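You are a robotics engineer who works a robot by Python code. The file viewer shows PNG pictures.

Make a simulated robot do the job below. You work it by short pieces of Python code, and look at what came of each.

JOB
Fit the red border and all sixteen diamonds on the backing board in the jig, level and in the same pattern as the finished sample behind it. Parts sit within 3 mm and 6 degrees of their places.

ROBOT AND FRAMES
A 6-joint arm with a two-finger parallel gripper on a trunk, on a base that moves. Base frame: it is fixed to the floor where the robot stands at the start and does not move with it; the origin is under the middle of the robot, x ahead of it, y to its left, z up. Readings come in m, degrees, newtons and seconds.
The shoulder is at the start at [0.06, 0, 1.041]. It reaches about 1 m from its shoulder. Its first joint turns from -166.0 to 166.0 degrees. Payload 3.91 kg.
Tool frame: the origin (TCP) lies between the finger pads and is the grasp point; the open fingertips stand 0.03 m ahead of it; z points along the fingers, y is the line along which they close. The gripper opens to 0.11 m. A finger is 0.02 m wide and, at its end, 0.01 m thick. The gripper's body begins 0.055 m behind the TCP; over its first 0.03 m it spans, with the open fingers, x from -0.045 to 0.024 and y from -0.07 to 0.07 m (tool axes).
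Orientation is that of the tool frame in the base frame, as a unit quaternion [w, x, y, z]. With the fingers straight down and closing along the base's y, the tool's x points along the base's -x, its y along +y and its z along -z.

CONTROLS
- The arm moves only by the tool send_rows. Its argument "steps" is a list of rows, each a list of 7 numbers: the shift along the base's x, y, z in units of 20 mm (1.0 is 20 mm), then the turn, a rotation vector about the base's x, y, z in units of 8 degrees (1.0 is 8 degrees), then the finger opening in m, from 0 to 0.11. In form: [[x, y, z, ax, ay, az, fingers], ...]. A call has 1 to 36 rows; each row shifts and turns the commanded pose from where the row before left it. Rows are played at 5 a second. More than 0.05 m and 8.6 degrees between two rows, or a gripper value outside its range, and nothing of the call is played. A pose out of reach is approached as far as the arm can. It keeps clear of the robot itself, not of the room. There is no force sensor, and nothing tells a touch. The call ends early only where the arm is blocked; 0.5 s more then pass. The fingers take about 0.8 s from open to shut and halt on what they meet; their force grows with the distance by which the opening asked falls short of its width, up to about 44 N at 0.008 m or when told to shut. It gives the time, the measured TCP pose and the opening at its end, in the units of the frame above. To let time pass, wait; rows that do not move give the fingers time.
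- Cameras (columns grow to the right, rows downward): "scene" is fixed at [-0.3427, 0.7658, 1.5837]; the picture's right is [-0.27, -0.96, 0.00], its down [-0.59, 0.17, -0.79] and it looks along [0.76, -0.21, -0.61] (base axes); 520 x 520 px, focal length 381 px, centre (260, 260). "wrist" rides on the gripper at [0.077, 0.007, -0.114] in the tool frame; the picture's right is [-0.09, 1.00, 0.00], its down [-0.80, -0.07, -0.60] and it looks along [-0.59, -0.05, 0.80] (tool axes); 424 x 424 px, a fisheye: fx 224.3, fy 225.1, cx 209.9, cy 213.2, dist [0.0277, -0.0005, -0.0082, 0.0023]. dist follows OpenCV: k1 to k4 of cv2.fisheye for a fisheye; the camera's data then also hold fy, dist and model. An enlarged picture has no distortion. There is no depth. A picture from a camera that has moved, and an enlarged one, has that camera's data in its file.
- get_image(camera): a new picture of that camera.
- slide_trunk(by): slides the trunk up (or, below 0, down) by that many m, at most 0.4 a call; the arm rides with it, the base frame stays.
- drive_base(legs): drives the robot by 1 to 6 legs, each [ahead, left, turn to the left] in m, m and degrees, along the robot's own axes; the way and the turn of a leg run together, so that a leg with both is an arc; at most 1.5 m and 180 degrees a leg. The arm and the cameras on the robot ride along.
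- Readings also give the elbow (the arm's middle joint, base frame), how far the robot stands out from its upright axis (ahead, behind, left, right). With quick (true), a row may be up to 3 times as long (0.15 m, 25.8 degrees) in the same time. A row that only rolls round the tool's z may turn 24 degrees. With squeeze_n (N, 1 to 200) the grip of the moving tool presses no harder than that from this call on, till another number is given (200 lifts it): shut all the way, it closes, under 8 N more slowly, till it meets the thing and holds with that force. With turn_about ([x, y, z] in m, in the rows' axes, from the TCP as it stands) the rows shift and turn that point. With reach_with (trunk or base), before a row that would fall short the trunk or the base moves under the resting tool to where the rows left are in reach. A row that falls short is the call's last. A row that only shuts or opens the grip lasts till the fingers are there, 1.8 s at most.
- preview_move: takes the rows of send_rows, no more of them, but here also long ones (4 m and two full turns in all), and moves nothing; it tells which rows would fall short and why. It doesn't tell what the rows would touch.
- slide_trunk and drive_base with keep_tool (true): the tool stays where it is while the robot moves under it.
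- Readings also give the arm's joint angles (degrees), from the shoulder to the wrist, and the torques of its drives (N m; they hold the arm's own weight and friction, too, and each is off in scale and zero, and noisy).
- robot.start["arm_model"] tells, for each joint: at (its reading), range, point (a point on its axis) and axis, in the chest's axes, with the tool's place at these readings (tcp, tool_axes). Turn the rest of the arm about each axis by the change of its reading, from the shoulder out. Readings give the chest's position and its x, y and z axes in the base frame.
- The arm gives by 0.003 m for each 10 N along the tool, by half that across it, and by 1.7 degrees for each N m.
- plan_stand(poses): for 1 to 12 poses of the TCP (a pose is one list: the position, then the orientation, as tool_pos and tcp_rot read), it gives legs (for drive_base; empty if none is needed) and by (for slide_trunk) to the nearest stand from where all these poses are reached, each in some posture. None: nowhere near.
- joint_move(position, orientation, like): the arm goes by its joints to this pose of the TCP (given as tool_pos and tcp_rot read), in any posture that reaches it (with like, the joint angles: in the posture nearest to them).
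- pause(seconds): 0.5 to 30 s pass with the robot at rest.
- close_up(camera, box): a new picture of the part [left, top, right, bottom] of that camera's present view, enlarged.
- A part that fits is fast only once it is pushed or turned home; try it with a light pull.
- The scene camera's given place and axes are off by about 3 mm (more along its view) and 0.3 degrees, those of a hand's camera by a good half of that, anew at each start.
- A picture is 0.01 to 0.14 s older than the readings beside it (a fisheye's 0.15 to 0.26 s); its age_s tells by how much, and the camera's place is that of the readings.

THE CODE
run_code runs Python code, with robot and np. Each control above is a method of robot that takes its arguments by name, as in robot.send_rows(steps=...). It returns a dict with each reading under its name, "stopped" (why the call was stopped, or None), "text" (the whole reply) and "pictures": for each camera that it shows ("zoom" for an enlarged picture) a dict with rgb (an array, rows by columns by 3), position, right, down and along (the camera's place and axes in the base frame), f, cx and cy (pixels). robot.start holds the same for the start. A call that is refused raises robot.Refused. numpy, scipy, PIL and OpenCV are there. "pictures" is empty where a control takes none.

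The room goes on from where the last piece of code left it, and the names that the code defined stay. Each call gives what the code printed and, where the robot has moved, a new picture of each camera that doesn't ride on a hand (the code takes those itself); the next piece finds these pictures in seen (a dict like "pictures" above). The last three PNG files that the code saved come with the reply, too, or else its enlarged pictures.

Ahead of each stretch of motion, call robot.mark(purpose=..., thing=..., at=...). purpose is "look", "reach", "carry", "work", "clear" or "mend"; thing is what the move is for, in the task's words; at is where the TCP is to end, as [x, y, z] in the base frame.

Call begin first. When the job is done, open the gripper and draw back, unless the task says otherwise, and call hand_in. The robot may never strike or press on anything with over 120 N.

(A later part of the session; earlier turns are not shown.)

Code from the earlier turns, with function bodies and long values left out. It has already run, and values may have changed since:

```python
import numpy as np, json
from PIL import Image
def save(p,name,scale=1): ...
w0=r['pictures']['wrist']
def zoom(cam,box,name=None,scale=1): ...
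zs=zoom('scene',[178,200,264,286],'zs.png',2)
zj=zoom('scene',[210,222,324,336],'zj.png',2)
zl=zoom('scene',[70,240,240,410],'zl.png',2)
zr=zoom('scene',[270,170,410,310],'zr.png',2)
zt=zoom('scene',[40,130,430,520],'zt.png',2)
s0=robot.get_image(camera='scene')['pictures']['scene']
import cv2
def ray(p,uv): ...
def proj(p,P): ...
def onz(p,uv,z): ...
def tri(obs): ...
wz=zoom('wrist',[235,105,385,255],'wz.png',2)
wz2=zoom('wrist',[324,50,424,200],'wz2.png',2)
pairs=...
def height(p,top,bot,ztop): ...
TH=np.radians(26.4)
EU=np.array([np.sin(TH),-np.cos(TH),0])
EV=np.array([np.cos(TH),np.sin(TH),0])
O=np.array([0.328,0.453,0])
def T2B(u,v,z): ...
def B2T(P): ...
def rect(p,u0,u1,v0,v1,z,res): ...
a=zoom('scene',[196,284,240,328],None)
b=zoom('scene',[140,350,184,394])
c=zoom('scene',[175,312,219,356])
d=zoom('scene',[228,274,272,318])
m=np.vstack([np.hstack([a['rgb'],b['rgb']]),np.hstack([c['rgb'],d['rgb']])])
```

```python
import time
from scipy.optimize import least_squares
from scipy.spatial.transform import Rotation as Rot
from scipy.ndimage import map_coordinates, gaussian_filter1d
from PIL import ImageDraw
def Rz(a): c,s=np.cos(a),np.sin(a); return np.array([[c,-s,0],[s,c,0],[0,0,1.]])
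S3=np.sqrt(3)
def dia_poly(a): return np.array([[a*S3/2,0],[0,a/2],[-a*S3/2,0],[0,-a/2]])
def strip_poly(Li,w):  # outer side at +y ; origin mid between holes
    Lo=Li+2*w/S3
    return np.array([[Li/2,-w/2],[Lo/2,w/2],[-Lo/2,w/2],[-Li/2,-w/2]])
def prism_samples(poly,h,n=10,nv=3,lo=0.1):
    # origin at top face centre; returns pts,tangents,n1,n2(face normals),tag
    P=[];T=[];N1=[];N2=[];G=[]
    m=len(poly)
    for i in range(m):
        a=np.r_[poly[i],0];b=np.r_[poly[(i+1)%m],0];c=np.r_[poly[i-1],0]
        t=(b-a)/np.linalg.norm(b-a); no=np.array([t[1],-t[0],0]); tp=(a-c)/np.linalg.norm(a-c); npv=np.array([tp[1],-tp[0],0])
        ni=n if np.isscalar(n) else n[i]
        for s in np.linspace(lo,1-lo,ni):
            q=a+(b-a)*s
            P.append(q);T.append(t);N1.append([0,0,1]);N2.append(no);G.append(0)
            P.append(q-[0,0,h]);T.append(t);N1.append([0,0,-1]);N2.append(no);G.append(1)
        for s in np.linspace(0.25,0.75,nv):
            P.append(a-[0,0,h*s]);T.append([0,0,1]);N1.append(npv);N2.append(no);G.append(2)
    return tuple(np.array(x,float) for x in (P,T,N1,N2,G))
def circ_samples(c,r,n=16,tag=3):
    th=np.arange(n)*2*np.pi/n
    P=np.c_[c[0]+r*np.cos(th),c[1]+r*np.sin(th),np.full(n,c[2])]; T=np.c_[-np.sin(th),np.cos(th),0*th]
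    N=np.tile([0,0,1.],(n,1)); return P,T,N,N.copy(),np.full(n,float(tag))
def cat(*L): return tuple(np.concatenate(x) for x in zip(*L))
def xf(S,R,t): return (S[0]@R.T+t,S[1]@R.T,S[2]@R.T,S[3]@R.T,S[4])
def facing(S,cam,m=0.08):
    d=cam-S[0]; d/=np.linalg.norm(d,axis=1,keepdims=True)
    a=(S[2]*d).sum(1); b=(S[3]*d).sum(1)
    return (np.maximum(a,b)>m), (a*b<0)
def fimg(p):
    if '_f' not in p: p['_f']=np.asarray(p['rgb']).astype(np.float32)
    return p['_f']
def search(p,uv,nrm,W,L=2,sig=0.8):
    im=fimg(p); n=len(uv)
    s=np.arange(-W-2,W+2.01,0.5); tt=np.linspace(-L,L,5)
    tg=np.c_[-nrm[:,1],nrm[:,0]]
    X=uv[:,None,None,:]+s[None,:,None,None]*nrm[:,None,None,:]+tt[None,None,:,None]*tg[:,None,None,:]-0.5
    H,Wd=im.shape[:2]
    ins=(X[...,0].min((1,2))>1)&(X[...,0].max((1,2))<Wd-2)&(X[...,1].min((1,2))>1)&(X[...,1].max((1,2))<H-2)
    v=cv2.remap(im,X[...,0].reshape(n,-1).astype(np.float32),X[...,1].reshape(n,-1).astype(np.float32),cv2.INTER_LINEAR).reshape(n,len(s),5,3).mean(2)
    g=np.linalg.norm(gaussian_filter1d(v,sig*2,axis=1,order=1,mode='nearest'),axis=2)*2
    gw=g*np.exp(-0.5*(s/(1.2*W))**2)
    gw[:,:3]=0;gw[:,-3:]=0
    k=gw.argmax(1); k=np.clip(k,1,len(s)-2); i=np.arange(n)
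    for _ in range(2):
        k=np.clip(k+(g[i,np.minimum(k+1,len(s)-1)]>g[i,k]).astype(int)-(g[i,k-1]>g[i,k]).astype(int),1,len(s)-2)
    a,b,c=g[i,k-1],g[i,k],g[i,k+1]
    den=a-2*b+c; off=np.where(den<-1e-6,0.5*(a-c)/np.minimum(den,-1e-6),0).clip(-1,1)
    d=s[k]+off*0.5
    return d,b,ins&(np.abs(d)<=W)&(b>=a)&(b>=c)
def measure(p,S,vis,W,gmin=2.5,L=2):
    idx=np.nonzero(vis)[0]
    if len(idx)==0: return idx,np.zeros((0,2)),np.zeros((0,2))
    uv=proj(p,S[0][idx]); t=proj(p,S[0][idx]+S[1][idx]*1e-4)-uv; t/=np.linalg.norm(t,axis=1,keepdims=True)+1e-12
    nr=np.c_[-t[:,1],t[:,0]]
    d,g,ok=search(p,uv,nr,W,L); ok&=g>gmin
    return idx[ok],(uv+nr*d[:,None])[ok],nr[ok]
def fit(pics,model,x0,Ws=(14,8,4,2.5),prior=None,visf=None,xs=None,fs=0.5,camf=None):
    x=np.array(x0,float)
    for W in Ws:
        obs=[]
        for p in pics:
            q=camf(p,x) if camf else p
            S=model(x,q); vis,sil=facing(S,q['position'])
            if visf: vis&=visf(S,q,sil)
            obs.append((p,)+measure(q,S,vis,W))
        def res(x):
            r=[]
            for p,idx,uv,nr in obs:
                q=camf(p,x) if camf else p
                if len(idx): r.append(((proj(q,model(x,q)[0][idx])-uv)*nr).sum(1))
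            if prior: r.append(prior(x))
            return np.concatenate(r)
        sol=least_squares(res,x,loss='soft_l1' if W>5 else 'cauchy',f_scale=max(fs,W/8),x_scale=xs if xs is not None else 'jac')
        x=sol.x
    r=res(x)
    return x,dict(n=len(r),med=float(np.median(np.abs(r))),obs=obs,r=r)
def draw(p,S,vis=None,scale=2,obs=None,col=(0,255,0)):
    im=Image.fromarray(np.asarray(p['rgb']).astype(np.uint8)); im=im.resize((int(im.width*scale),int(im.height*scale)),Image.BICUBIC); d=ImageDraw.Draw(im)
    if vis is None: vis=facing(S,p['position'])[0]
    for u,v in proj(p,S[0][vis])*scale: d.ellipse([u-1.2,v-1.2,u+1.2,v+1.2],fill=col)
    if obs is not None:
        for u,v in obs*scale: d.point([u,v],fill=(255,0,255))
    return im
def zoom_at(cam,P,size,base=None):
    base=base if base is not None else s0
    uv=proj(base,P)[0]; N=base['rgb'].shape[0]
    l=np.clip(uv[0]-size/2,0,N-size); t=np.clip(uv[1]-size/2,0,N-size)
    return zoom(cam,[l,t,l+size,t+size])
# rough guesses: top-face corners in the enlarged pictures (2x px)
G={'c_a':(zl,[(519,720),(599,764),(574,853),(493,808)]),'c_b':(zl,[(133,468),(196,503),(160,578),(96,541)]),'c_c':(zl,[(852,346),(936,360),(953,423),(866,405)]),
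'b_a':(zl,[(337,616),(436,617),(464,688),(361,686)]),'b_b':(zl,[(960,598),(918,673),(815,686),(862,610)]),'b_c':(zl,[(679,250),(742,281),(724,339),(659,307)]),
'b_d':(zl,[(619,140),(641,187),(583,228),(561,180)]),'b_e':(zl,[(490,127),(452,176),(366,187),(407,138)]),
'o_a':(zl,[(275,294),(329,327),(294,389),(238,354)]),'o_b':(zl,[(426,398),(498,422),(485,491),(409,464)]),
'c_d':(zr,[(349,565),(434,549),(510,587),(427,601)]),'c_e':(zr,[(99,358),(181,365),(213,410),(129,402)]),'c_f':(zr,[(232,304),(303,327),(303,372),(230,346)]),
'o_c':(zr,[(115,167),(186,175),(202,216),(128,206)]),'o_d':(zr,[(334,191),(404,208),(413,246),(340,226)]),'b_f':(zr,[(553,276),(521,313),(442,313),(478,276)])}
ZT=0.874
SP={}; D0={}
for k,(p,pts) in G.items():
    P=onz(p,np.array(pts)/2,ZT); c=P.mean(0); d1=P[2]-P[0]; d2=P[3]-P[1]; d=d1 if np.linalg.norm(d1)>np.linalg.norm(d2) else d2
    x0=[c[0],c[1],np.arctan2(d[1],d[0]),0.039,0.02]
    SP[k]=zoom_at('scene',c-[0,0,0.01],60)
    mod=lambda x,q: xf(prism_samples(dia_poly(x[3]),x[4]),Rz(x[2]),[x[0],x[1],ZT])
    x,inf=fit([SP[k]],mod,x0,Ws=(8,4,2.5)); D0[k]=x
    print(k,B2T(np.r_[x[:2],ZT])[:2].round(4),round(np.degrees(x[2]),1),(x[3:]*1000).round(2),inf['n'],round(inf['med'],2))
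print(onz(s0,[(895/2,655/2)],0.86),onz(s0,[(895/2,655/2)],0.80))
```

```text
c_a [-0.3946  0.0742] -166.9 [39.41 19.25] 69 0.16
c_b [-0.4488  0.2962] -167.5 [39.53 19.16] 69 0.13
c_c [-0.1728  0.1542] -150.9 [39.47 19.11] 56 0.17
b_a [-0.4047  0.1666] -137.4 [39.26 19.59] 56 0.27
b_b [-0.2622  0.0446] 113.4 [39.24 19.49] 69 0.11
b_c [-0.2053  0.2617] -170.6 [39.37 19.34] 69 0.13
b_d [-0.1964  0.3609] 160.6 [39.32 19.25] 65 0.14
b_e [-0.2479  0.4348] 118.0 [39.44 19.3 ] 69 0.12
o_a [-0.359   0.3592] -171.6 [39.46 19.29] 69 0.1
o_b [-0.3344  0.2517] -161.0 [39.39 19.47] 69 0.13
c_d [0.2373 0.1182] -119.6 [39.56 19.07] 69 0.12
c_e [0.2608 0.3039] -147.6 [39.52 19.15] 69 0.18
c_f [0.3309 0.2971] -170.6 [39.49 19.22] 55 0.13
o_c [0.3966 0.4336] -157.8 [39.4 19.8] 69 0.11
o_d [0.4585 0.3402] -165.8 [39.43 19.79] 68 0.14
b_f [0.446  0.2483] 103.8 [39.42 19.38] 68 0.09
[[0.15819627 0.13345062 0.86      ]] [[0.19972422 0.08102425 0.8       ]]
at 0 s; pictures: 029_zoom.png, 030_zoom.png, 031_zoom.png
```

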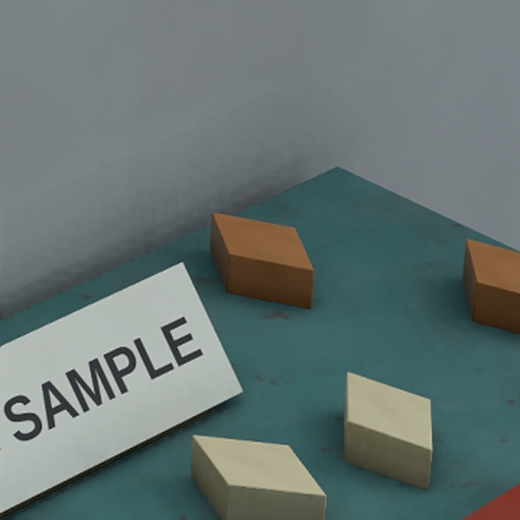

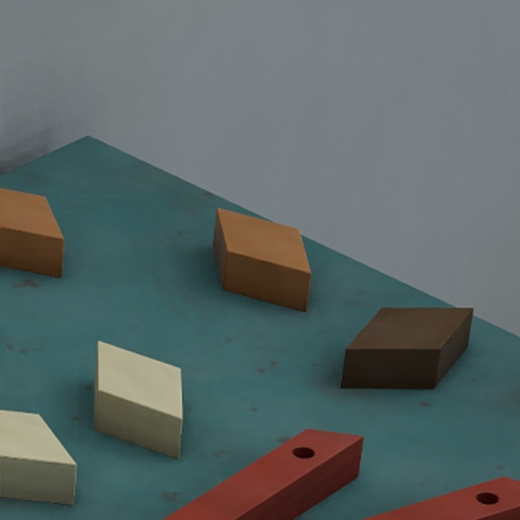

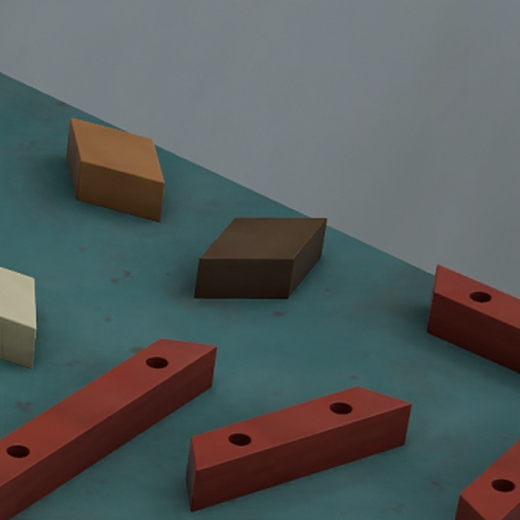

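```python
def strip_S(Li,w,h,hs,hr,hy=0.0):
    return cat(prism_samples(strip_poly(Li,w),h,n=[5,20,5,20]),circ_samples([hs/2,hy,0],hr),circ_samples([-hs/2,hy,0],hr))
# holes (2x px) and a point on the outer side
GS={'s_a':(zl,[(731,603),(836,545)],(878,502)),'l_a':(zl,[(589,371),(709,476)],(536,352)),
's_b':(zr,[(755,458),(705,505)],(694,540)),'s_c':(zr,[(566,439),(479,466)],(625,436)),'l_b':(zr,[(408,400),(289,476)],(459,386)),'s_d':(zr,[(685,343),(773,381)],(833,397))}
for k,(p,hs,o) in GS.items():
    P=onz(p,np.array(hs)/2,ZT); c=P.mean(0); d=P[1]-P[0]; a=np.arctan2(d[1],d[0]); Q=onz(p,np.array([o])/2,ZT)[0]-c
    if (Rz(a).T@Q)[1]<0: a+=np.pi
    x0=[c[0],c[1],a,0.120 if k[0]=='l' else 0.080,0.02,0.0195,np.linalg.norm(d),0.004,0]
    SP[k]=zoom_at('scene',c-[0,0,0.01],70)
    mod=lambda x,q: xf(strip_S(*x[3:]),Rz(x[2]),[x[0],x[1],ZT])
    x,inf=fit([SP[k]],mod,x0,Ws=(6,4,2.5)); D0[k]=x
    print(k,B2T(np.r_[x[:2],ZT])[:2].round(4),round(np.degrees(x[2])%360,1),(x[3:]*1000).round(2),inf['n'],round(inf['med'],2))
    if k in('s_a',): draw(SP[k],mod(x,None)).save('fs.png')
# board
def hex_poly(A,e):
    h=A*S3/2; k=e/S3
    return np.array([[2.5*A+2*k,0],[1.5*A+k,2*h+e],[-1.5*A-k,2*h+e],[-2.5*A-2*k,0],[-1.5*A-k,-2*h-e],[1.5*A+k,-2*h-e]])
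def sides(A,e):
    H=hex_poly(A,0); out=[]
    for i in range(6):
        a,b=H[i],H[(i+1)%6]; t=(b-a)/np.linalg.norm(b-a); n=np.array([t[1],-t[0]])
        out.append(((a+b)/2+n*e,n,np.linalg.norm(b-a)))
    return out
def pegs(A,e,sl,ss):
    L=[]
    for c,n,l in sides(A,e):
        t=np.array([n[1],-n[0]]); s=sl if l>2.5*A else ss
        L+= [c+t*s/2,c-t*s/2]
    return np.array(L)
zs6=zoom('scene',[180,202,260,282])
def samp_mod(x,q):
    cx,cy,a,e_in,e_out,ep,sl,ss,hr,z=x
    L=[prism_samples(hex_poly(0.04,e_out),0.02,n=14)]
    Si=prism_samples(hex_poly(0.04,e_in),0.02,n=14); m=Si[4]==0; L.append(tuple(s[m] for s in Si))
    for c in pegs(0.04,ep,sl,ss): L.append(circ_samples([c[0],c[1],0],hr,10))
    return xf(cat(*L),Rz(a),[cx,cy,z])
c=T2B(-0.13+543*0.00025,0.48-410*0.00025,0.88)
x,inf=fit([zs6],samp_mod,[c[0],c[1],TH-np.pi/2,0.0003,0.0205,0.0103,0.088,0.049,0.004,0.880],Ws=(4,3,2),prior=lambda x:np.array([(x[9]-0.882)/0.01]))
print(B2T(np.r_[x[:2],x[9]]),np.degrees(x[2])+90,(x[3:]*1000).round(2),inf['n'],inf['med']); xs_=x
draw(zs6,samp_mod(x,None)).save('fsamp.png')
```

```text
s_a [-0.2725  0.0994] 292.8 [7.951e+01 1.995e+01 1.942e+01 4.805e+01 4.390e+00 2.000e-02] 116 0.06
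l_a [-0.2673  0.208 ] 28.9 [ 1.1978e+02  1.9730e+01  1.9530e+01  8.8310e+01  4.3400e+00 -4.0000e-02] 116 0.07
s_b [0.3918 0.0746] 124.6 [7.979e+01 1.984e+01 1.934e+01 4.820e+01 4.210e+00 3.000e-02] 116 0.08
s_c [0.3419 0.1516] 101.2 [ 7.955e+01  2.016e+01  1.924e+01  4.808e+01  4.180e+00 -7.000e-02] 115 0.07
l_b [0.2933 0.2125] 119.9 [119.64  19.96  19.29  88.31   4.21  -0.  ] 116 0.07
s_d [0.4755 0.1345] 209.4 [80.03 19.85 19.53 48.25  4.18  0.17] 116 0.07
[0.01264627 0.38795136 0.87129686] 26.5782530463594 [  1.36  22.22  12.09  89.82  49.01   2.92 871.3 ] 325 0.20539277388818633
at 0 s; pictures: fs.png, fsamp.png
```

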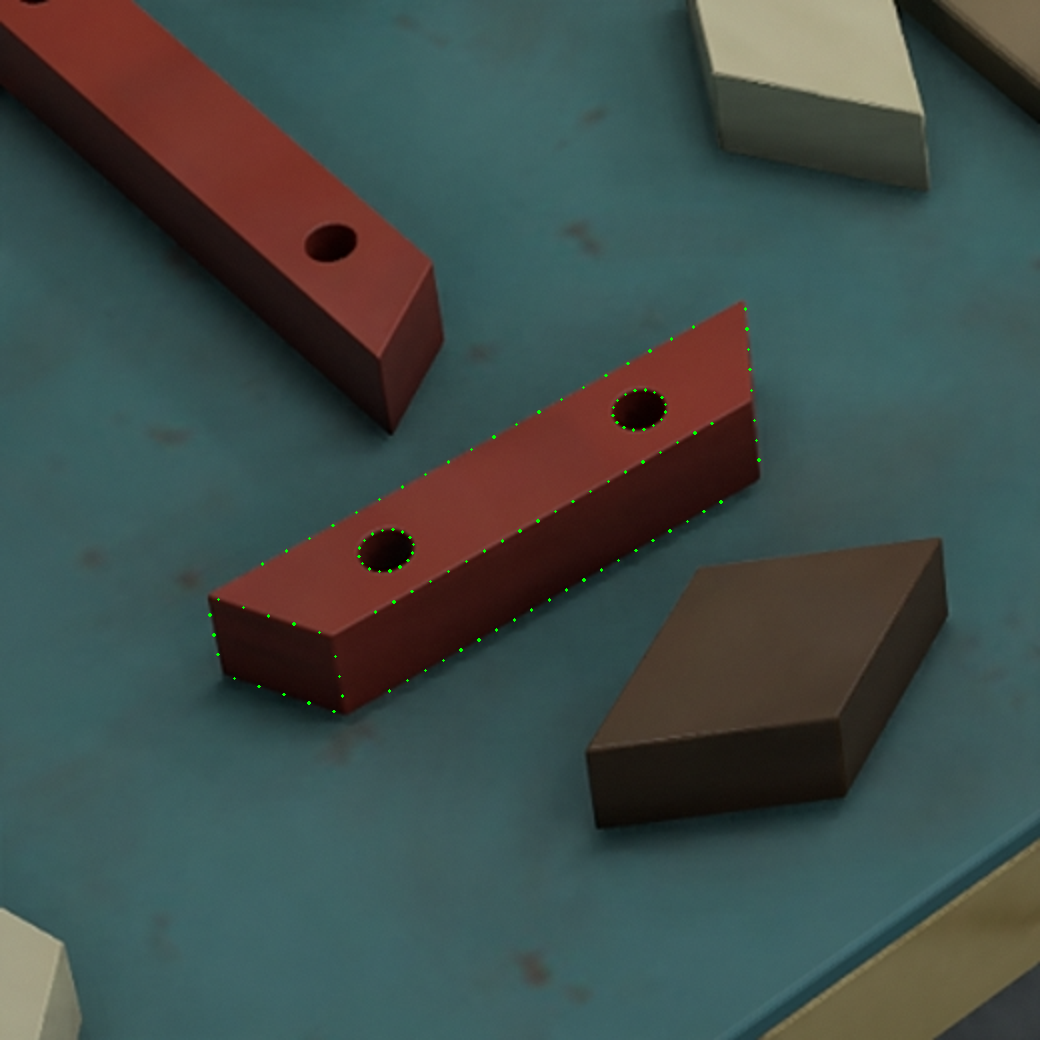

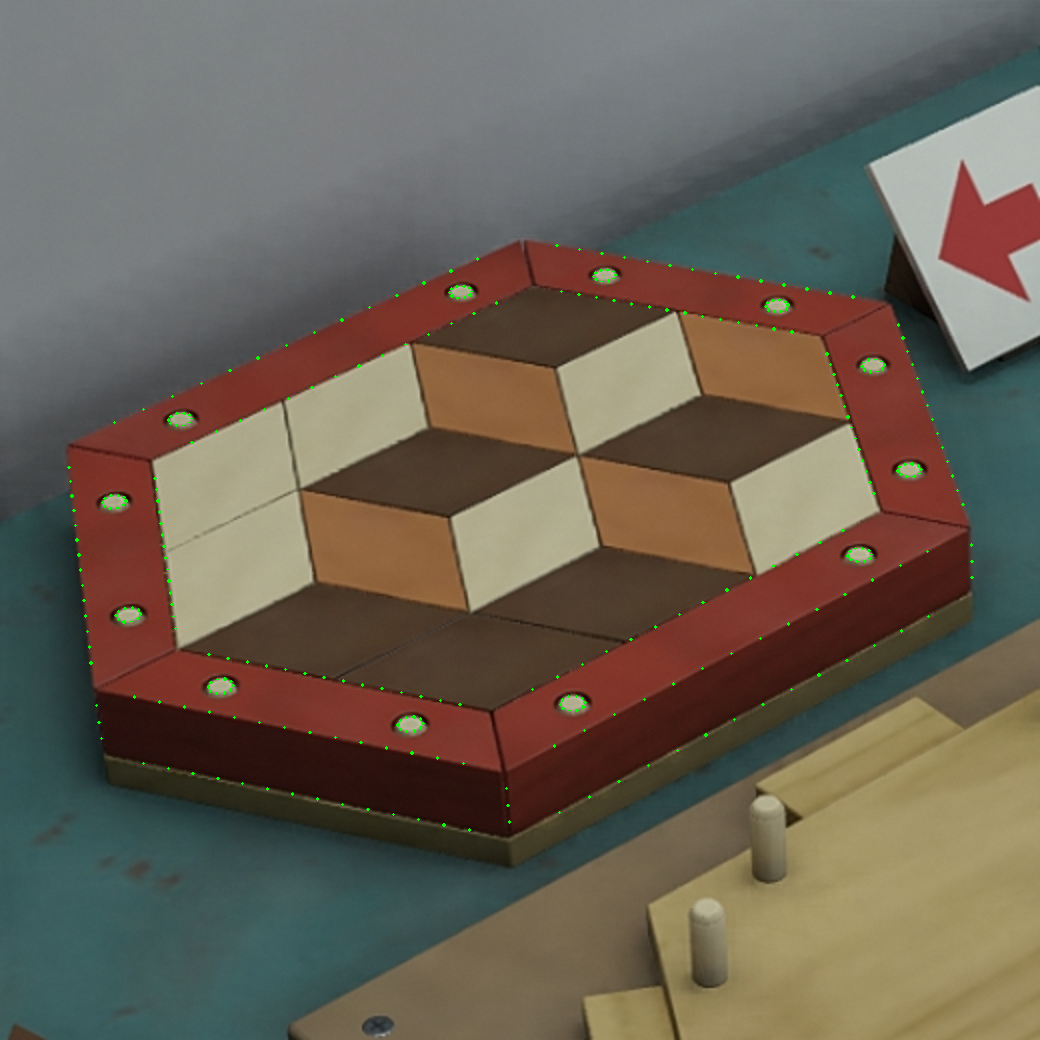

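```python
def peg_S(c,r,z0,cam,zs=(0.003,0.006,0.009,0.012,0.015),arc=True):
    d=cam[:2]-c[:2]; L=np.linalg.norm(d); d=d/L; ph=np.arccos(min(r/L,1)); a0=np.arctan2(d[1],d[0])
    P=[];T=[];G_=[]
    for s in(1,-1):
        n=np.array([np.cos(a0+s*ph),np.sin(a0+s*ph)])
        for z in zs: P.append([*(c[:2]+r*n),z0+z]);T.append([0,0,1]);G_.append(5)
    if arc:
        for a in np.radians([-55,-33,-11,11,33,55]):
            n=np.array([np.cos(a0+a),np.sin(a0+a)]); P.append([*(c[:2]+r*n),z0]);T.append([-n[1],n[0],0]);G_.append(6)
    N=np.tile([0,0,1.],(len(P),1)); return np.array(P),np.array(T,float),N,N.copy(),np.array(G_,float)
zj6=[zoom('scene',[222,244,292,314]),zoom('scene',[250,238,320,308])]
def board_mod(x,q):
    cx,cy,a,e_out,ep,sl,ss,pr=x; z=0.872
    Sb=prism_samples(hex_poly(0.04,e_out),0.008,n=14,lo=0.03); Sb=tuple(s[Sb[4]==0] for s in Sb)
    L=[xf(Sb,Rz(a),[cx,cy,z])]
    for c in pegs(0.04,ep,sl,ss): L.append(peg_S(Rz(a)@np.r_[c,0]+[cx,cy,0],pr,z,q['position']))
    return cat(*L)
pb=onz(zj,np.array([(332,668),(488,703),(614,684),(818,551),(845,475),(800,381),(717,329),(578,303),(468,317),(266,430),(224,504),(250,605)])/2,0.872)
c=pb.mean(0); print(B2T(c))
xb,inf=fit(zj6,board_mod,[c[0],c[1],np.radians(26.55)-np.pi/2,0.0205,0.0103,0.088,0.048,0.0033],Ws=(5,3,2))
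print(xb[:2],B2T(np.r_[xb[:2],0.872]),np.degrees(xb[2])+90,(xb[3:]*1000).round(2),inf['n'],inf['med'])
draw(zj6[0],board_mod(xb,zj6[0])).save('fb.png')
def quat(R): q=Rot.from_matrix(R).as_quat(); return [q[3],q[0],q[1],q[2]]
def qR(q): return Rot.from_quat([q[1],q[2],q[3],q[0]]).as_matrix()
RD=np.diag([-1.,1,-1])
def Ryaw(y): return Rz(y)@RD
poses=[list(np.r_[D0[k][:2],0.897])+quat(Ryaw(TH)) for k in ['o_c','o_d','c_b','b_e','o_a','c_a','s_d','b_b']]+[list(np.r_[xb[:2],0.9])+quat(Ryaw(TH))]
print(robot.plan_stand(poses=poses)['text'])
```

```text
[0.00583717 0.14544933 0.872     ]
[0.46098757 0.51241433] [0.00591284 0.14553623 0.872     ] 26.58349640224879 [20.69 10.85 88.65 48.38  3.97] 373 0.22898897201155402
legs: [[0.225, 0.375, 0.0]]
by: -0.1
at 0 s; pictures: scene, fb.png
```

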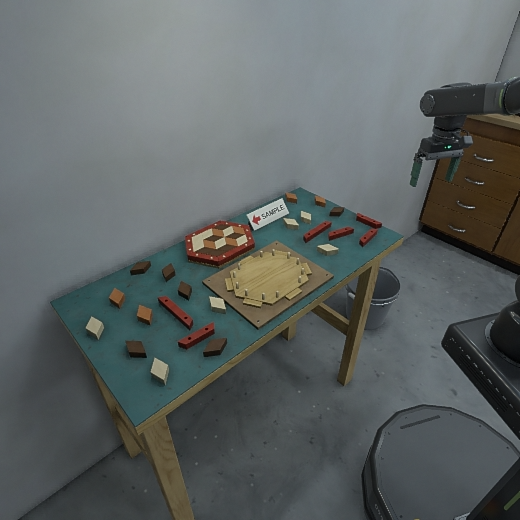

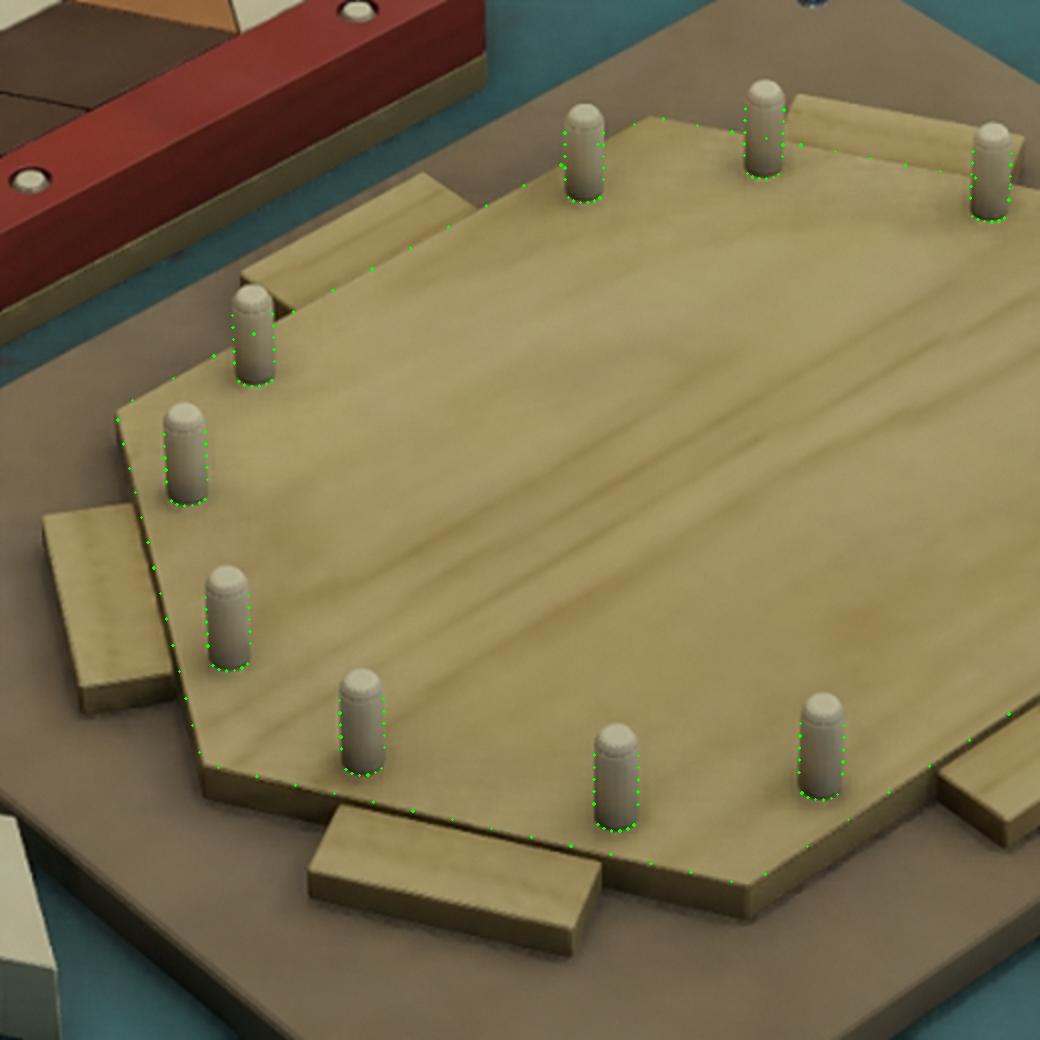

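```python
p0=np.array(robot.start['tool_pos'])
for x in [0.70,0.76,0.80,0.83,0.86]:
    d=(np.array([x,0,0.897])-p0)/0.02
    r=robot.preview_move(steps=[[*d,0,0,0,0.11]]); print(x,r['text'])
for x in [0.32,0.38]:
    d=(np.array([x,0,0.897])-p0)/0.02
    r=robot.preview_move(steps=[[*d,0,0,0,0.11]]); print(x,r['text'])
print(r.keys())
```

```text
0.7 every row is in reach
0.76 every row is in reach
0.8 every row is in reach
0.83 every row is in reach
0.86 would fall short: row 1 (row 1: joint 3 at its end (1 is at the shoulder); short by 0.011 m and 0.0 degrees; no clear posture reaches the last pose from here; it does with the base 0.1 m ahead and 0.0 to the left; it does with the tool turned by [21.0, -21.0, 0.0] degrees about the base axes; with reach_with the robot looks for a place from which the rows are in reach)
0.32 every row is in reach
0.38 every row is in reach
dict_keys(['stopped', 'text', 'every row is in reach', 'pictures'])
at 0 s; pictures: scene
```

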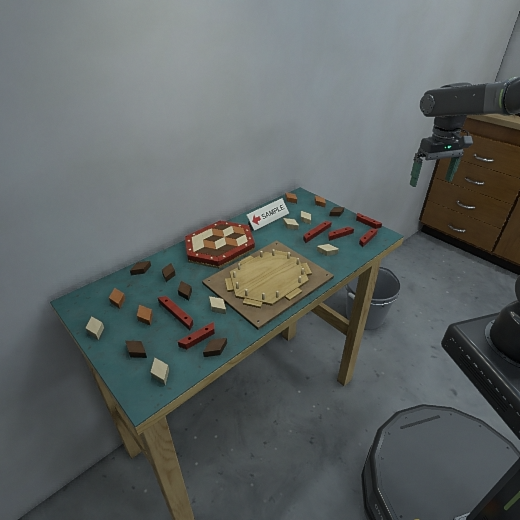

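```python
th=np.radians(26.6)
goal=T2B(0.045,-0.28,0)[:2]
V=np.array([[np.sin(th),-(1-np.cos(th))],[1-np.cos(th),np.sin(th)]])/th
al=np.linalg.solve(V,goal); print(goal,al)
tcp_end=np.r_[goal,0]+Rz(th)@p0
robot.mark(purpose='reach',thing='red border',at=[float(v) for v in tcp_end])
r=robot.drive_base(legs=[[float(al[0]),float(al[1]),26.6]]); print(r['text']); cur=r
w1=robot.get_image(camera='wrist')['pictures']['wrist']; save(w1,'w1.png',2)
print({a:b for a,b in w1.items() if a!='rgb'})
```

```text
[0.09720929 0.28819512] [0.16235537 0.26043501]
time_s: 2.2
tool_pos: [0.5511, 0.5176, 1.0979]
tcp_rot: [-0.001, -0.229, 0.973, -0.002]
grip_width: 0.11
joint angles: [-8.8, 22.0, 0.0, 85.4, 0.0, 72.6, 8.8]
joint torques: [-1.68, -15.41, -1.09, -8.06, -0.79, 0.22, 0.01]
elbow: [0.246, 0.3772, 1.4592]
trunk travel left (down, up): [-0.456, 0.084]
robot x, y, heading: [0.097, 0.2872, 26.4]
stands out: [0.554, 0.28, 0.28, 0.28]
chest position: [0.0974, 0.2886, 1.0407]
chest axes: [[0.8949, 0.4462, -0.0005], [-0.4462, 0.8949, 0.0003], [0.0006, 0.0, 1.0]]
{'position': array([0.4807, 0.4907, 1.2126]), 'right': array([-0.3655,  0.9307, -0.0019]), 'down': array([0.7483, 0.2951, 0.5941]), 'along': array([ 0.5536,  0.2158, -0.8044]), 'f': 224.3, 'cx': 209.9, 'cy': 213.2, 'fy': 225.1, 'dist': array([ 0.0277, -0.0005, -0.0082,  0.0023]), 'model': 'fisheye', 'age_s': 0.182}
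at 2 s; pictures: scene, w1.png
```

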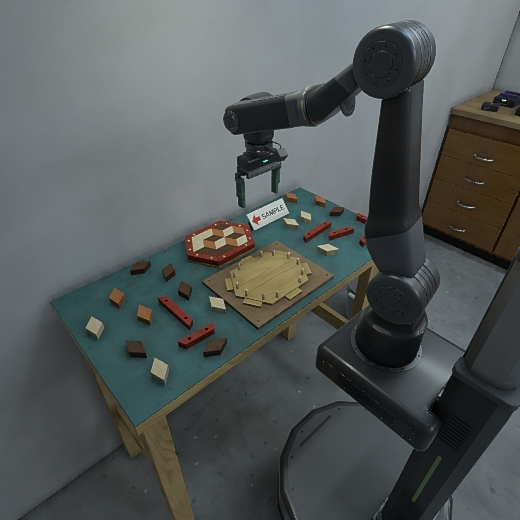

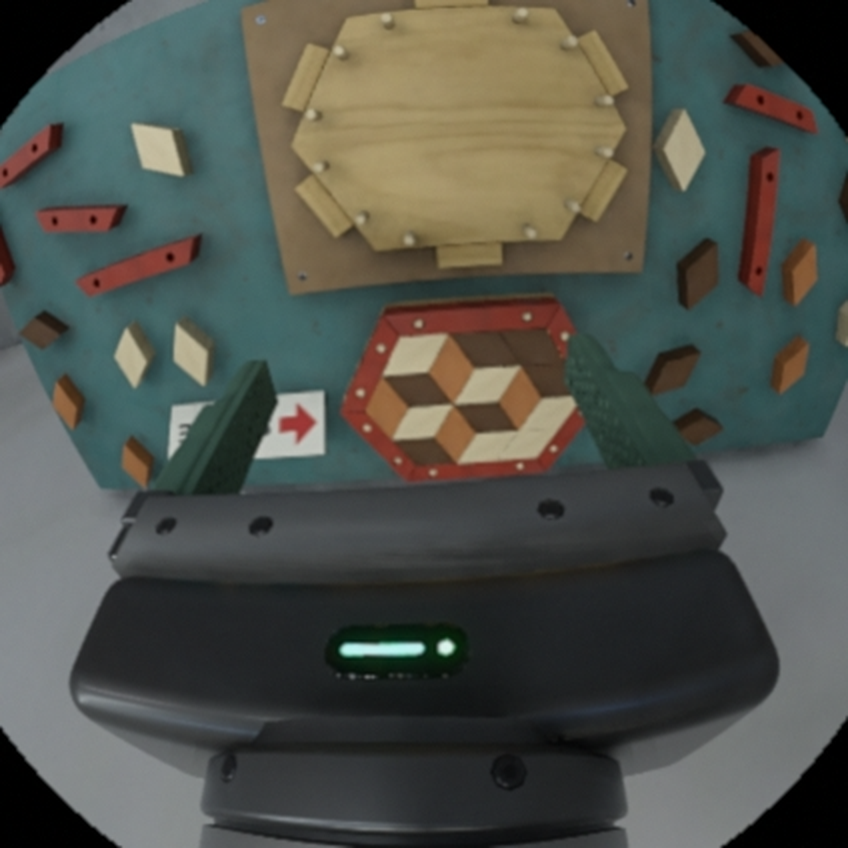

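```python
VIEWS={'v0':dict(base=w0,pics=[wz,wz2])}
pics=[zoom('wrist',b) for b in ([140,0,240,100],[220,0,320,100],[145,45,245,145],[220,45,320,145],[10,50,120,160],[10,135,120,245],[315,35,415,135],[315,100,415,200])]
VIEWS['v1']=dict(base=w1,pics=pics)
print([round(p['f']) for p in pics], [p['position'] for p in pics[:3]])
Image.fromarray(np.vstack([np.hstack([p['rgb'] for p in pics[:4]]),np.hstack([p['rgb'] for p in pics[4:]])])).save('m.png')
def ortho(p):
    M=np.array([p['right'],p['down'],p['along']],float).T; U,_,Vt=np.linalg.svd(M); return U@Vt   # cam->base
def withpose(p,R,t):
    fimg(p); q=dict(p); q['position']=t; q['right'],q['down'],q['along']=R.T; return q
def adj(p,d):  # d: shift (cam axes), rotvec (cam axes)
    R=ortho(p); return withpose(p,R@Rot.from_rotvec(d[3:6]).as_matrix(),p['position']+R@d[:3])
for rr,w in((robot.start,w0),(cur,w1)):
    Rt=qR(rr['tcp_rot']); print((Rt.T@(w['position']-rr['tool_pos'])).round(4),np.degrees(Rot.from_matrix(Rt.T@ortho(w)).as_rotvec()).round(2))
```

```text
[493, 433, 676, 610, 224, 501, 241, 457] [array([0.4807, 0.4907, 1.2126]), array([0.4807, 0.4907, 1.2126]), array([0.4807, 0.4907, 1.2126])]
[ 0.0765  0.0079 -0.1148] [-27.56 -30.11  91.46]
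[ 0.0753  0.0069 -0.1145] [-27.78 -30.18  91.5 ]
at 2 s; pictures: m.png
```

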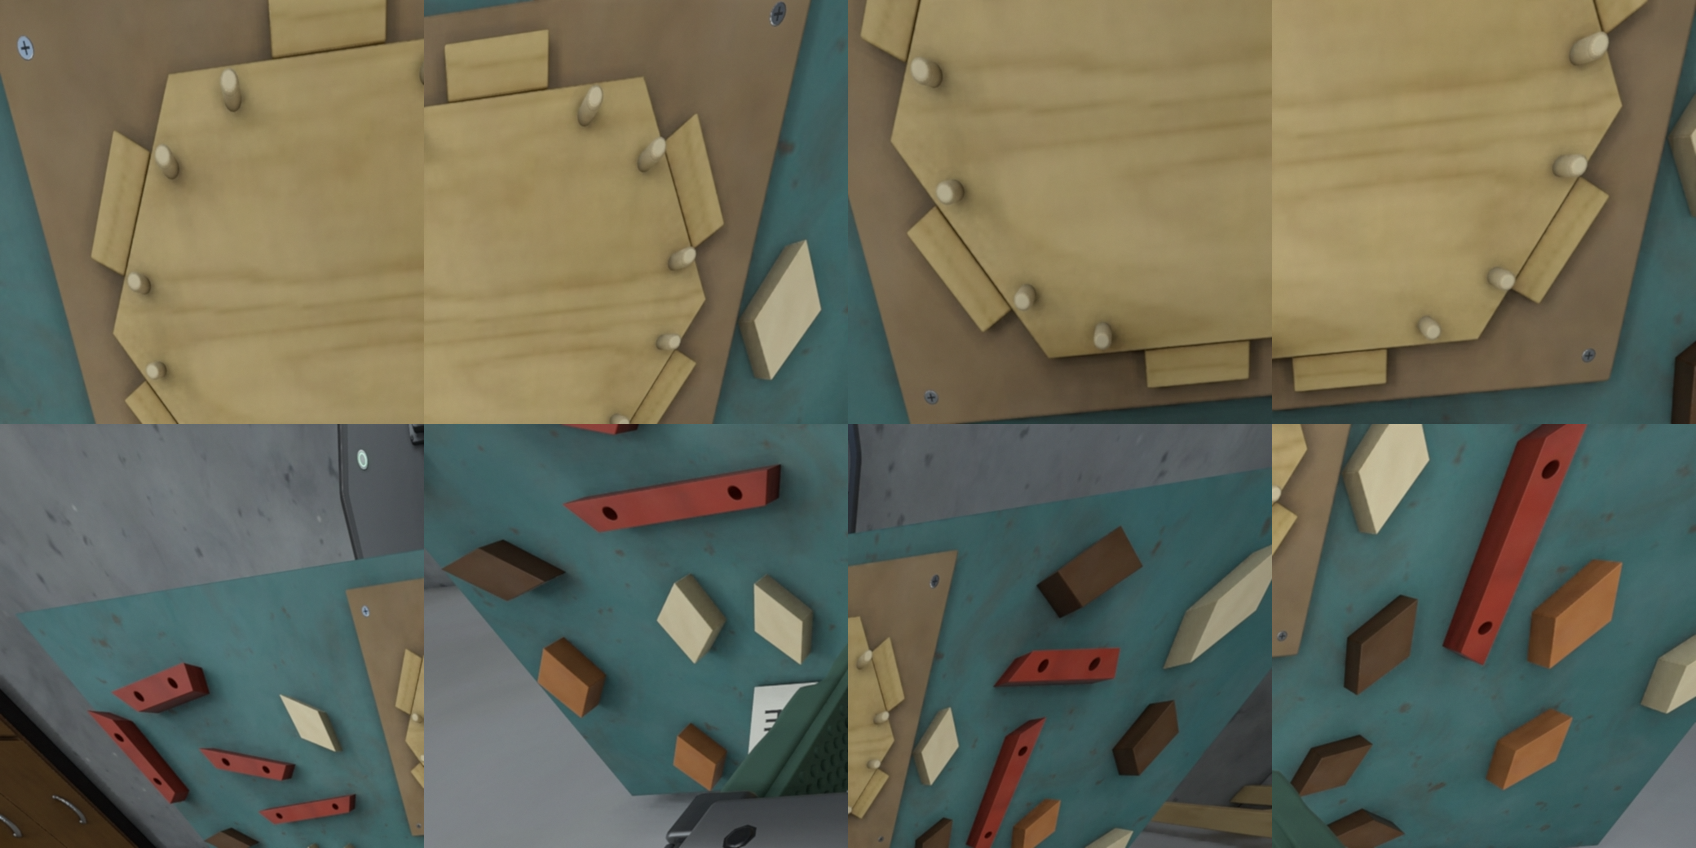

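```python
from scipy.sparse import lil_matrix
# nominal camera-in-tool (from start, where the tool was exactly upright)
R_TC=RD.T@ortho(w0); t_TC=np.array([0.0765,0.0074,-0.1145])
def tool_of(p):  # tool pose implied by the picture's (given) camera pose
    Rt=ortho(p)@R_TC.T; return Rt,p['position']-Rt@t_TC
def hit_box(o,P,lo,hi):
    d=P-o
    with np.errstate(divide='ignore',invalid='ignore'):
        t1=(lo-o)/d; t2=(hi-o)/d
    tn=np.minimum(t1,t2).max(1); tf=np.maximum(t1,t2).min(1)
    return (tn<tf)&(tf>0)&(tn<1)
def grip_occ(cam,P,Rt,tt,w,m=0.001,wrist=True):
    o=Rt.T@(cam-tt); Q=(P-tt)@Rt; occ=np.zeros(len(P),bool)
    for s in(1,-1):
        for (z0,z1,t,xw) in((0.0,0.03+m,0.012,0.0105),(-0.06,0.0,0.019,0.0115)):
            ys=sorted([s*(w/2-m*0.5),s*(w/2+t+m)])
            occ|=hit_box(o,Q,np.array([-xw-m,ys[0],z0]),np.array([xw+m,ys[1],z1]))
    occ|=hit_box(o,Q,np.array([-0.047,-0.075,-0.09]),np.array([0.0255,0.075,-0.053]))
    if not wrist: occ|=hit_box(o,Q,np.array([-0.06,-0.075,-0.25]),np.array([0.06,0.075,-0.085]))
    return occ
def hit_prism(o,P,poly,h,R,t,m=0.0006):
    # does the segment o->P pass through the prism (grown by m)?
    ol=R.T@(o-t); d=(P-t)@R-ol
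    e=np.roll(poly,-1,0)-poly; n=np.c_[e[:,1],-e[:,0]]; n/=np.linalg.norm(n,axis=1,keepdims=True)
    N=np.vstack([np.c_[n,np.zeros(len(n))],[0,0,1],[0,0,-1]]); D=np.r_[(n*poly).sum(1),0,h]+m
    den=d@N.T; num=D-N@ol
    with np.errstate(divide='ignore',invalid='ignore'): tt=num/den
    tn=np.where(den<0,tt,-np.inf).max(1); tf=np.where(den>0,tt,np.inf).min(1)
    return (tn<tf)&(tn<1)&(tf>0)
PAR={'zt':0.875,'zb':0.874,'a':0.0394,'h':0.0194,'Ls':0.0796,'Ll':0.1196,'w':0.0199,'hs':0.0481,'hl':0.0882,'hr':0.0042,'eo':0.0203,'ep':0.0105,'pr':0.0039}
for k,x in D0.items(): PAR[k+'.x'],PAR[k+'.y'],PAR[k+'.a']=x[:3]
PAR['B.x'],PAR['B.y'],PAR['B.a']=xb[:3]
for c in('S','W'):
    for i in range(6): PAR[f'{c}{i}']=0.
def obj_S(name,P,cam):
    R=Rz(P[name+'.a'])
    if name=='B':
        t=np.array([P['B.x'],P['B.y'],P['zb']])
        Sb=prism_samples(hex_poly(0.04,P['eo']),0.008,n=14,lo=0.03); Sb=tuple(s[Sb[4]==0] for s in Sb)
        L=[xf(Sb,R,t)]
        for c in pegs(0.04,P['ep'],P['hl'],P['hs']): L.append(peg_S(R@np.r_[c,0]+t,P['pr'],t[2],cam))
        return cat(*L)
    t=[P[name+'.x'],P[name+'.y'],P['zt']]
    if name[0] in 'sl': return xf(strip_S(P['L'+name[0]],P['w'],P['h'],P['h'+name[0]],P['hr']),R,t)
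    return xf(prism_samples(dia_poly(P['a']),P['h']),R,t)
def obj_keys(name):
    if name=='B': return ['B.x','B.y','B.a','zb','eo','ep','hl','hs','pr']
    k=[name+'.x',name+'.y',name+'.a','zt','h']
    return k+(['L'+name[0],'w','h'+name[0],'hr'] if name[0] in 'sl' else ['a'])
def cam_keys(v): return [f'S{i}' for i in range(6)] if v=='S' else [f'W{i}' for i in range(6)]+[f'{v}:{i}' for i in range(6)]
def cam_of(p,v,P):
    if v=='S': return adj(p,np.array([P[f'S{i}'] for i in range(6)]))
    return adj(p,np.array([P[f'W{i}']+P.get(f'{v}:{i}',0) for i in range(6)]))
def collect(p,v,name,W,width=None,extra=None):
    q=cam_of(p,v,PAR); S=obj_S(name,PAR,q['position']); vis,sil=facing(S,q['position'])
    vis&=((S[0]-q['position'])@q['along'])>0.02
    if v!='S':
        Rt,tt=tool_of(p); vis&=~grip_occ(q['position'],S[0],Rt,tt,width,0.002)
    if extra: vis&=extra(S,q)
    uv=proj(q,S[0]); N=p['rgb'].shape[0]; vis&=(uv>4).all(1)&(uv<N-4).all(1)
    if vis.sum()<8: return None
    idx,uv,nr=measure(q,S,vis,W)
    if len(idx)<8: return None
    return dict(p={k:p[k] for k in p if k not in('rgb','_f')}|{'_f':0},v=v,name=name,idx=idx,uv=uv,nr=nr)
def ores(o,P):
    q=cam_of(o['p'],o['v'],P); S=obj_S(o['name'],P,q['position'])
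    return ((proj(q,S[0][o['idx']])-o['uv'])*o['nr']).sum(1)
def prior_sig(k):
    if k[0] in'SW' and k[1:].isdigit(): i=int(k[1]); return (0.003 if i<3 else np.radians(0.3))*(1 if k[0]=='S' else 0.57)
    if ':' in k: return VN[0] if int(k[-1])<3 else VN[1]
    return None
VN=[0.0002,np.radians(0.03)]
def bundle(obs,its=4,c=0.5,fixed=(),sig=0.6):
    keys=[]
    for o in obs:
        for k in obj_keys(o['name'])+cam_keys(o['v']):
            if k not in keys and k not in fixed: keys.append(k); PAR.setdefault(k,0.)
    ix={k:i for i,k in enumerate(keys)}; n=len(keys)
    for it in range(its):
        H=np.zeros((n,n)); g=np.zeros(n); R_=[]
        for o in obs:
            r=ores(o,PAR); R_.append(r); o['r']=r
            if it==0 or 'J' not in o:
                ks=[k for k in obj_keys(o['name'])+cam_keys(o['v']) if k in ix]; J=[]; cache={}
                for k in ks:
                    if ':' in k and 'W'+k[-1] in cache: J.append(cache['W'+k[-1]]); continue
                    P2=dict(PAR); P2[k]+=1e-5; cache[k]=(ores(o,P2)-r)/1e-5; J.append(cache[k])
                o['J']=np.array(J).T; o['ii']=[ix[k] for k in ks]
            w=1/(1+(r/c)**2)/sig**2/4; J=o['J']; ii=o['ii']
            H[np.ix_(ii,ii)]+=J.T@(J*w[:,None]); g[ii]+=J.T@(w*r)
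        for k,i in ix.items():
            s=prior_sig(k)
            if s: H[i,i]+=1/s**2; g[i]+=PAR[k]/s**2
            else: H[i,i]+=1/0.05**2
        d=-np.linalg.solve(H,g)
        for k,i in ix.items(): PAR[k]+=d[i]
    sd=dict(zip(keys,np.sqrt(np.diag(np.linalg.inv(H)))))
    r=np.concatenate(R_); return sd,len(r),np.median(np.abs(r))
def report(sd):
    for c in 'SW': print(c,[f"{PAR[c+str(i)]*(1000 if i<3 else 57.3):.2f}±{sd.get(c+str(i),0)*(1000 if i<3 else 57.3):.2f}" for i in range(6)])
    print({k:round(PAR[k]*1000,2) for k in ['zt','zb','a','h','Ls','Ll','w','hs','hl','hr','eo','ep','pr','B.x','B.y']},round(np.degrees(PAR['B.a'])+90,3),'sd',{k:round(sd.get(k,0)*1000,2) for k in['zt','zb','B.x','B.y']})
    for v in VIEWS:
        if v+':0' in PAR: print(v,[round(PAR[f'{v}:{i}']*(1000 if i<3 else 57.3),2) for i in range(6)])
VIEWS['v0']['w']=VIEWS['v1']['w']=0.11
VIEWS['v0']['names']=VIEWS['v1']['names']=list(D0)+['B']
def all_obs(Ww,Wsn=3):
    obs=[collect(SP[k],'S',k,Wsn) for k in D0]+[collect(p,'S','B',Wsn) for p in zj6]
    for v,V_ in VIEWS.items():
        for p in V_['pics']:
            for k in V_['names']: obs.append(collect(p,v,k,Ww,V_['w']))
    return [o for o in obs if o]
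t0=time.time()
for Ww,c in((7,2),(5,1),(3,0.5),(2.5,0.5)):
    obs=all_obs(Ww); sd,n,med=bundle(obs,c=c,its=5); print(Ww,len(obs),n,med,time.time()-t0)
report(sd)
```

```text
7 72 4934 0.4062434191157621 2.7332050800323486
5 72 5369 0.1976376464301448 6.216711759567261
3 74 5541 0.17341972994496097 10.616836547851562
2.5 74 5534 0.17274111584591495 15.250007390975952
S ['-5.11±1.03', '-1.18±1.36', '6.16±1.28', '-0.12±0.02', '0.13±0.07', '0.05±0.05']
W ['1.27±1.42', '0.96±1.41', '-0.45±1.53', '0.31±0.04', '-0.00±0.05', '0.11±0.07']
{'zt': np.float64(871.56), 'zb': np.float64(872.65), 'a': np.float64(39.28), 'h': np.float64(19.26), 'Ls': np.float64(79.28), 'Ll': np.float64(119.16), 'w': np.float64(19.89), 'hs': np.float64(47.93), 'hl': np.float64(87.93), 'hr': np.float64(4.13), 'eo': np.float64(19.83), 'ep': np.float64(10.1), 'pr': np.float64(3.92), 'B.x': np.float64(459.62), 'B.y': np.float64(515.72)} 26.48 sd {'zt': np.float64(1.63), 'zb': np.float64(1.63), 'B.x': np.float64(1.43), 'B.y': np.float64(1.4)}
v0 [np.float64(-0.08), np.float64(0.12), np.float64(-0.06), np.float64(-0.01), np.float64(-0.01), np.float64(0.03)]
v1 [np.float64(0.09), np.float64(-0.11), np.float64(0.05), np.float64(0.02), np.float64(0.01), np.float64(-0.03)]
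at 2 s; pictures: none, as the robot has not moved
```

```python
f1=zoom('scene',[228,160,288,220],'f1.png',2)
fa=zoom('wrist',[85,170,155,240]); fb=zoom('wrist',[275,160,345,230])
Image.fromarray(np.hstack([fa['rgb'],fb['rgb']])).resize((1696,848),Image.BICUBIC).save('f2.png')
Rt,tt=tool_of(w1)
def finger_pts(w):
    return np.array([[x,s*(w/2+t),z] for s in(1,-1) for x in(-0.01,0.01) for t in(0,0.01) for z in(0.03,)])
Fp=finger_pts(0.11)@Rt.T+tt
print((proj(cam_of(f1,'S',PAR),Fp)*2).round(0))
print((proj(cam_of(fb,'v1',PAR),Fp[:4])*2+[848,0]).round(0),(proj(cam_of(fa,'v1',PAR),Fp[4:])*2).round(0))
```

```text
[[232. 789.]
 [182. 811.]
 [317. 838.]
 [267. 860.]
 [748. 560.]
 [792. 540.]
 [833. 603.]
 [878. 583.]]
[[ 903.  368.]
 [1035.  358.]
 [ 931.  124.]
 [1073.  112.]] [[672. 360.]
 [543. 370.]
 [593. 120.]
 [454. 132.]]
at 2 s; pictures: f1.png, f2.png
```

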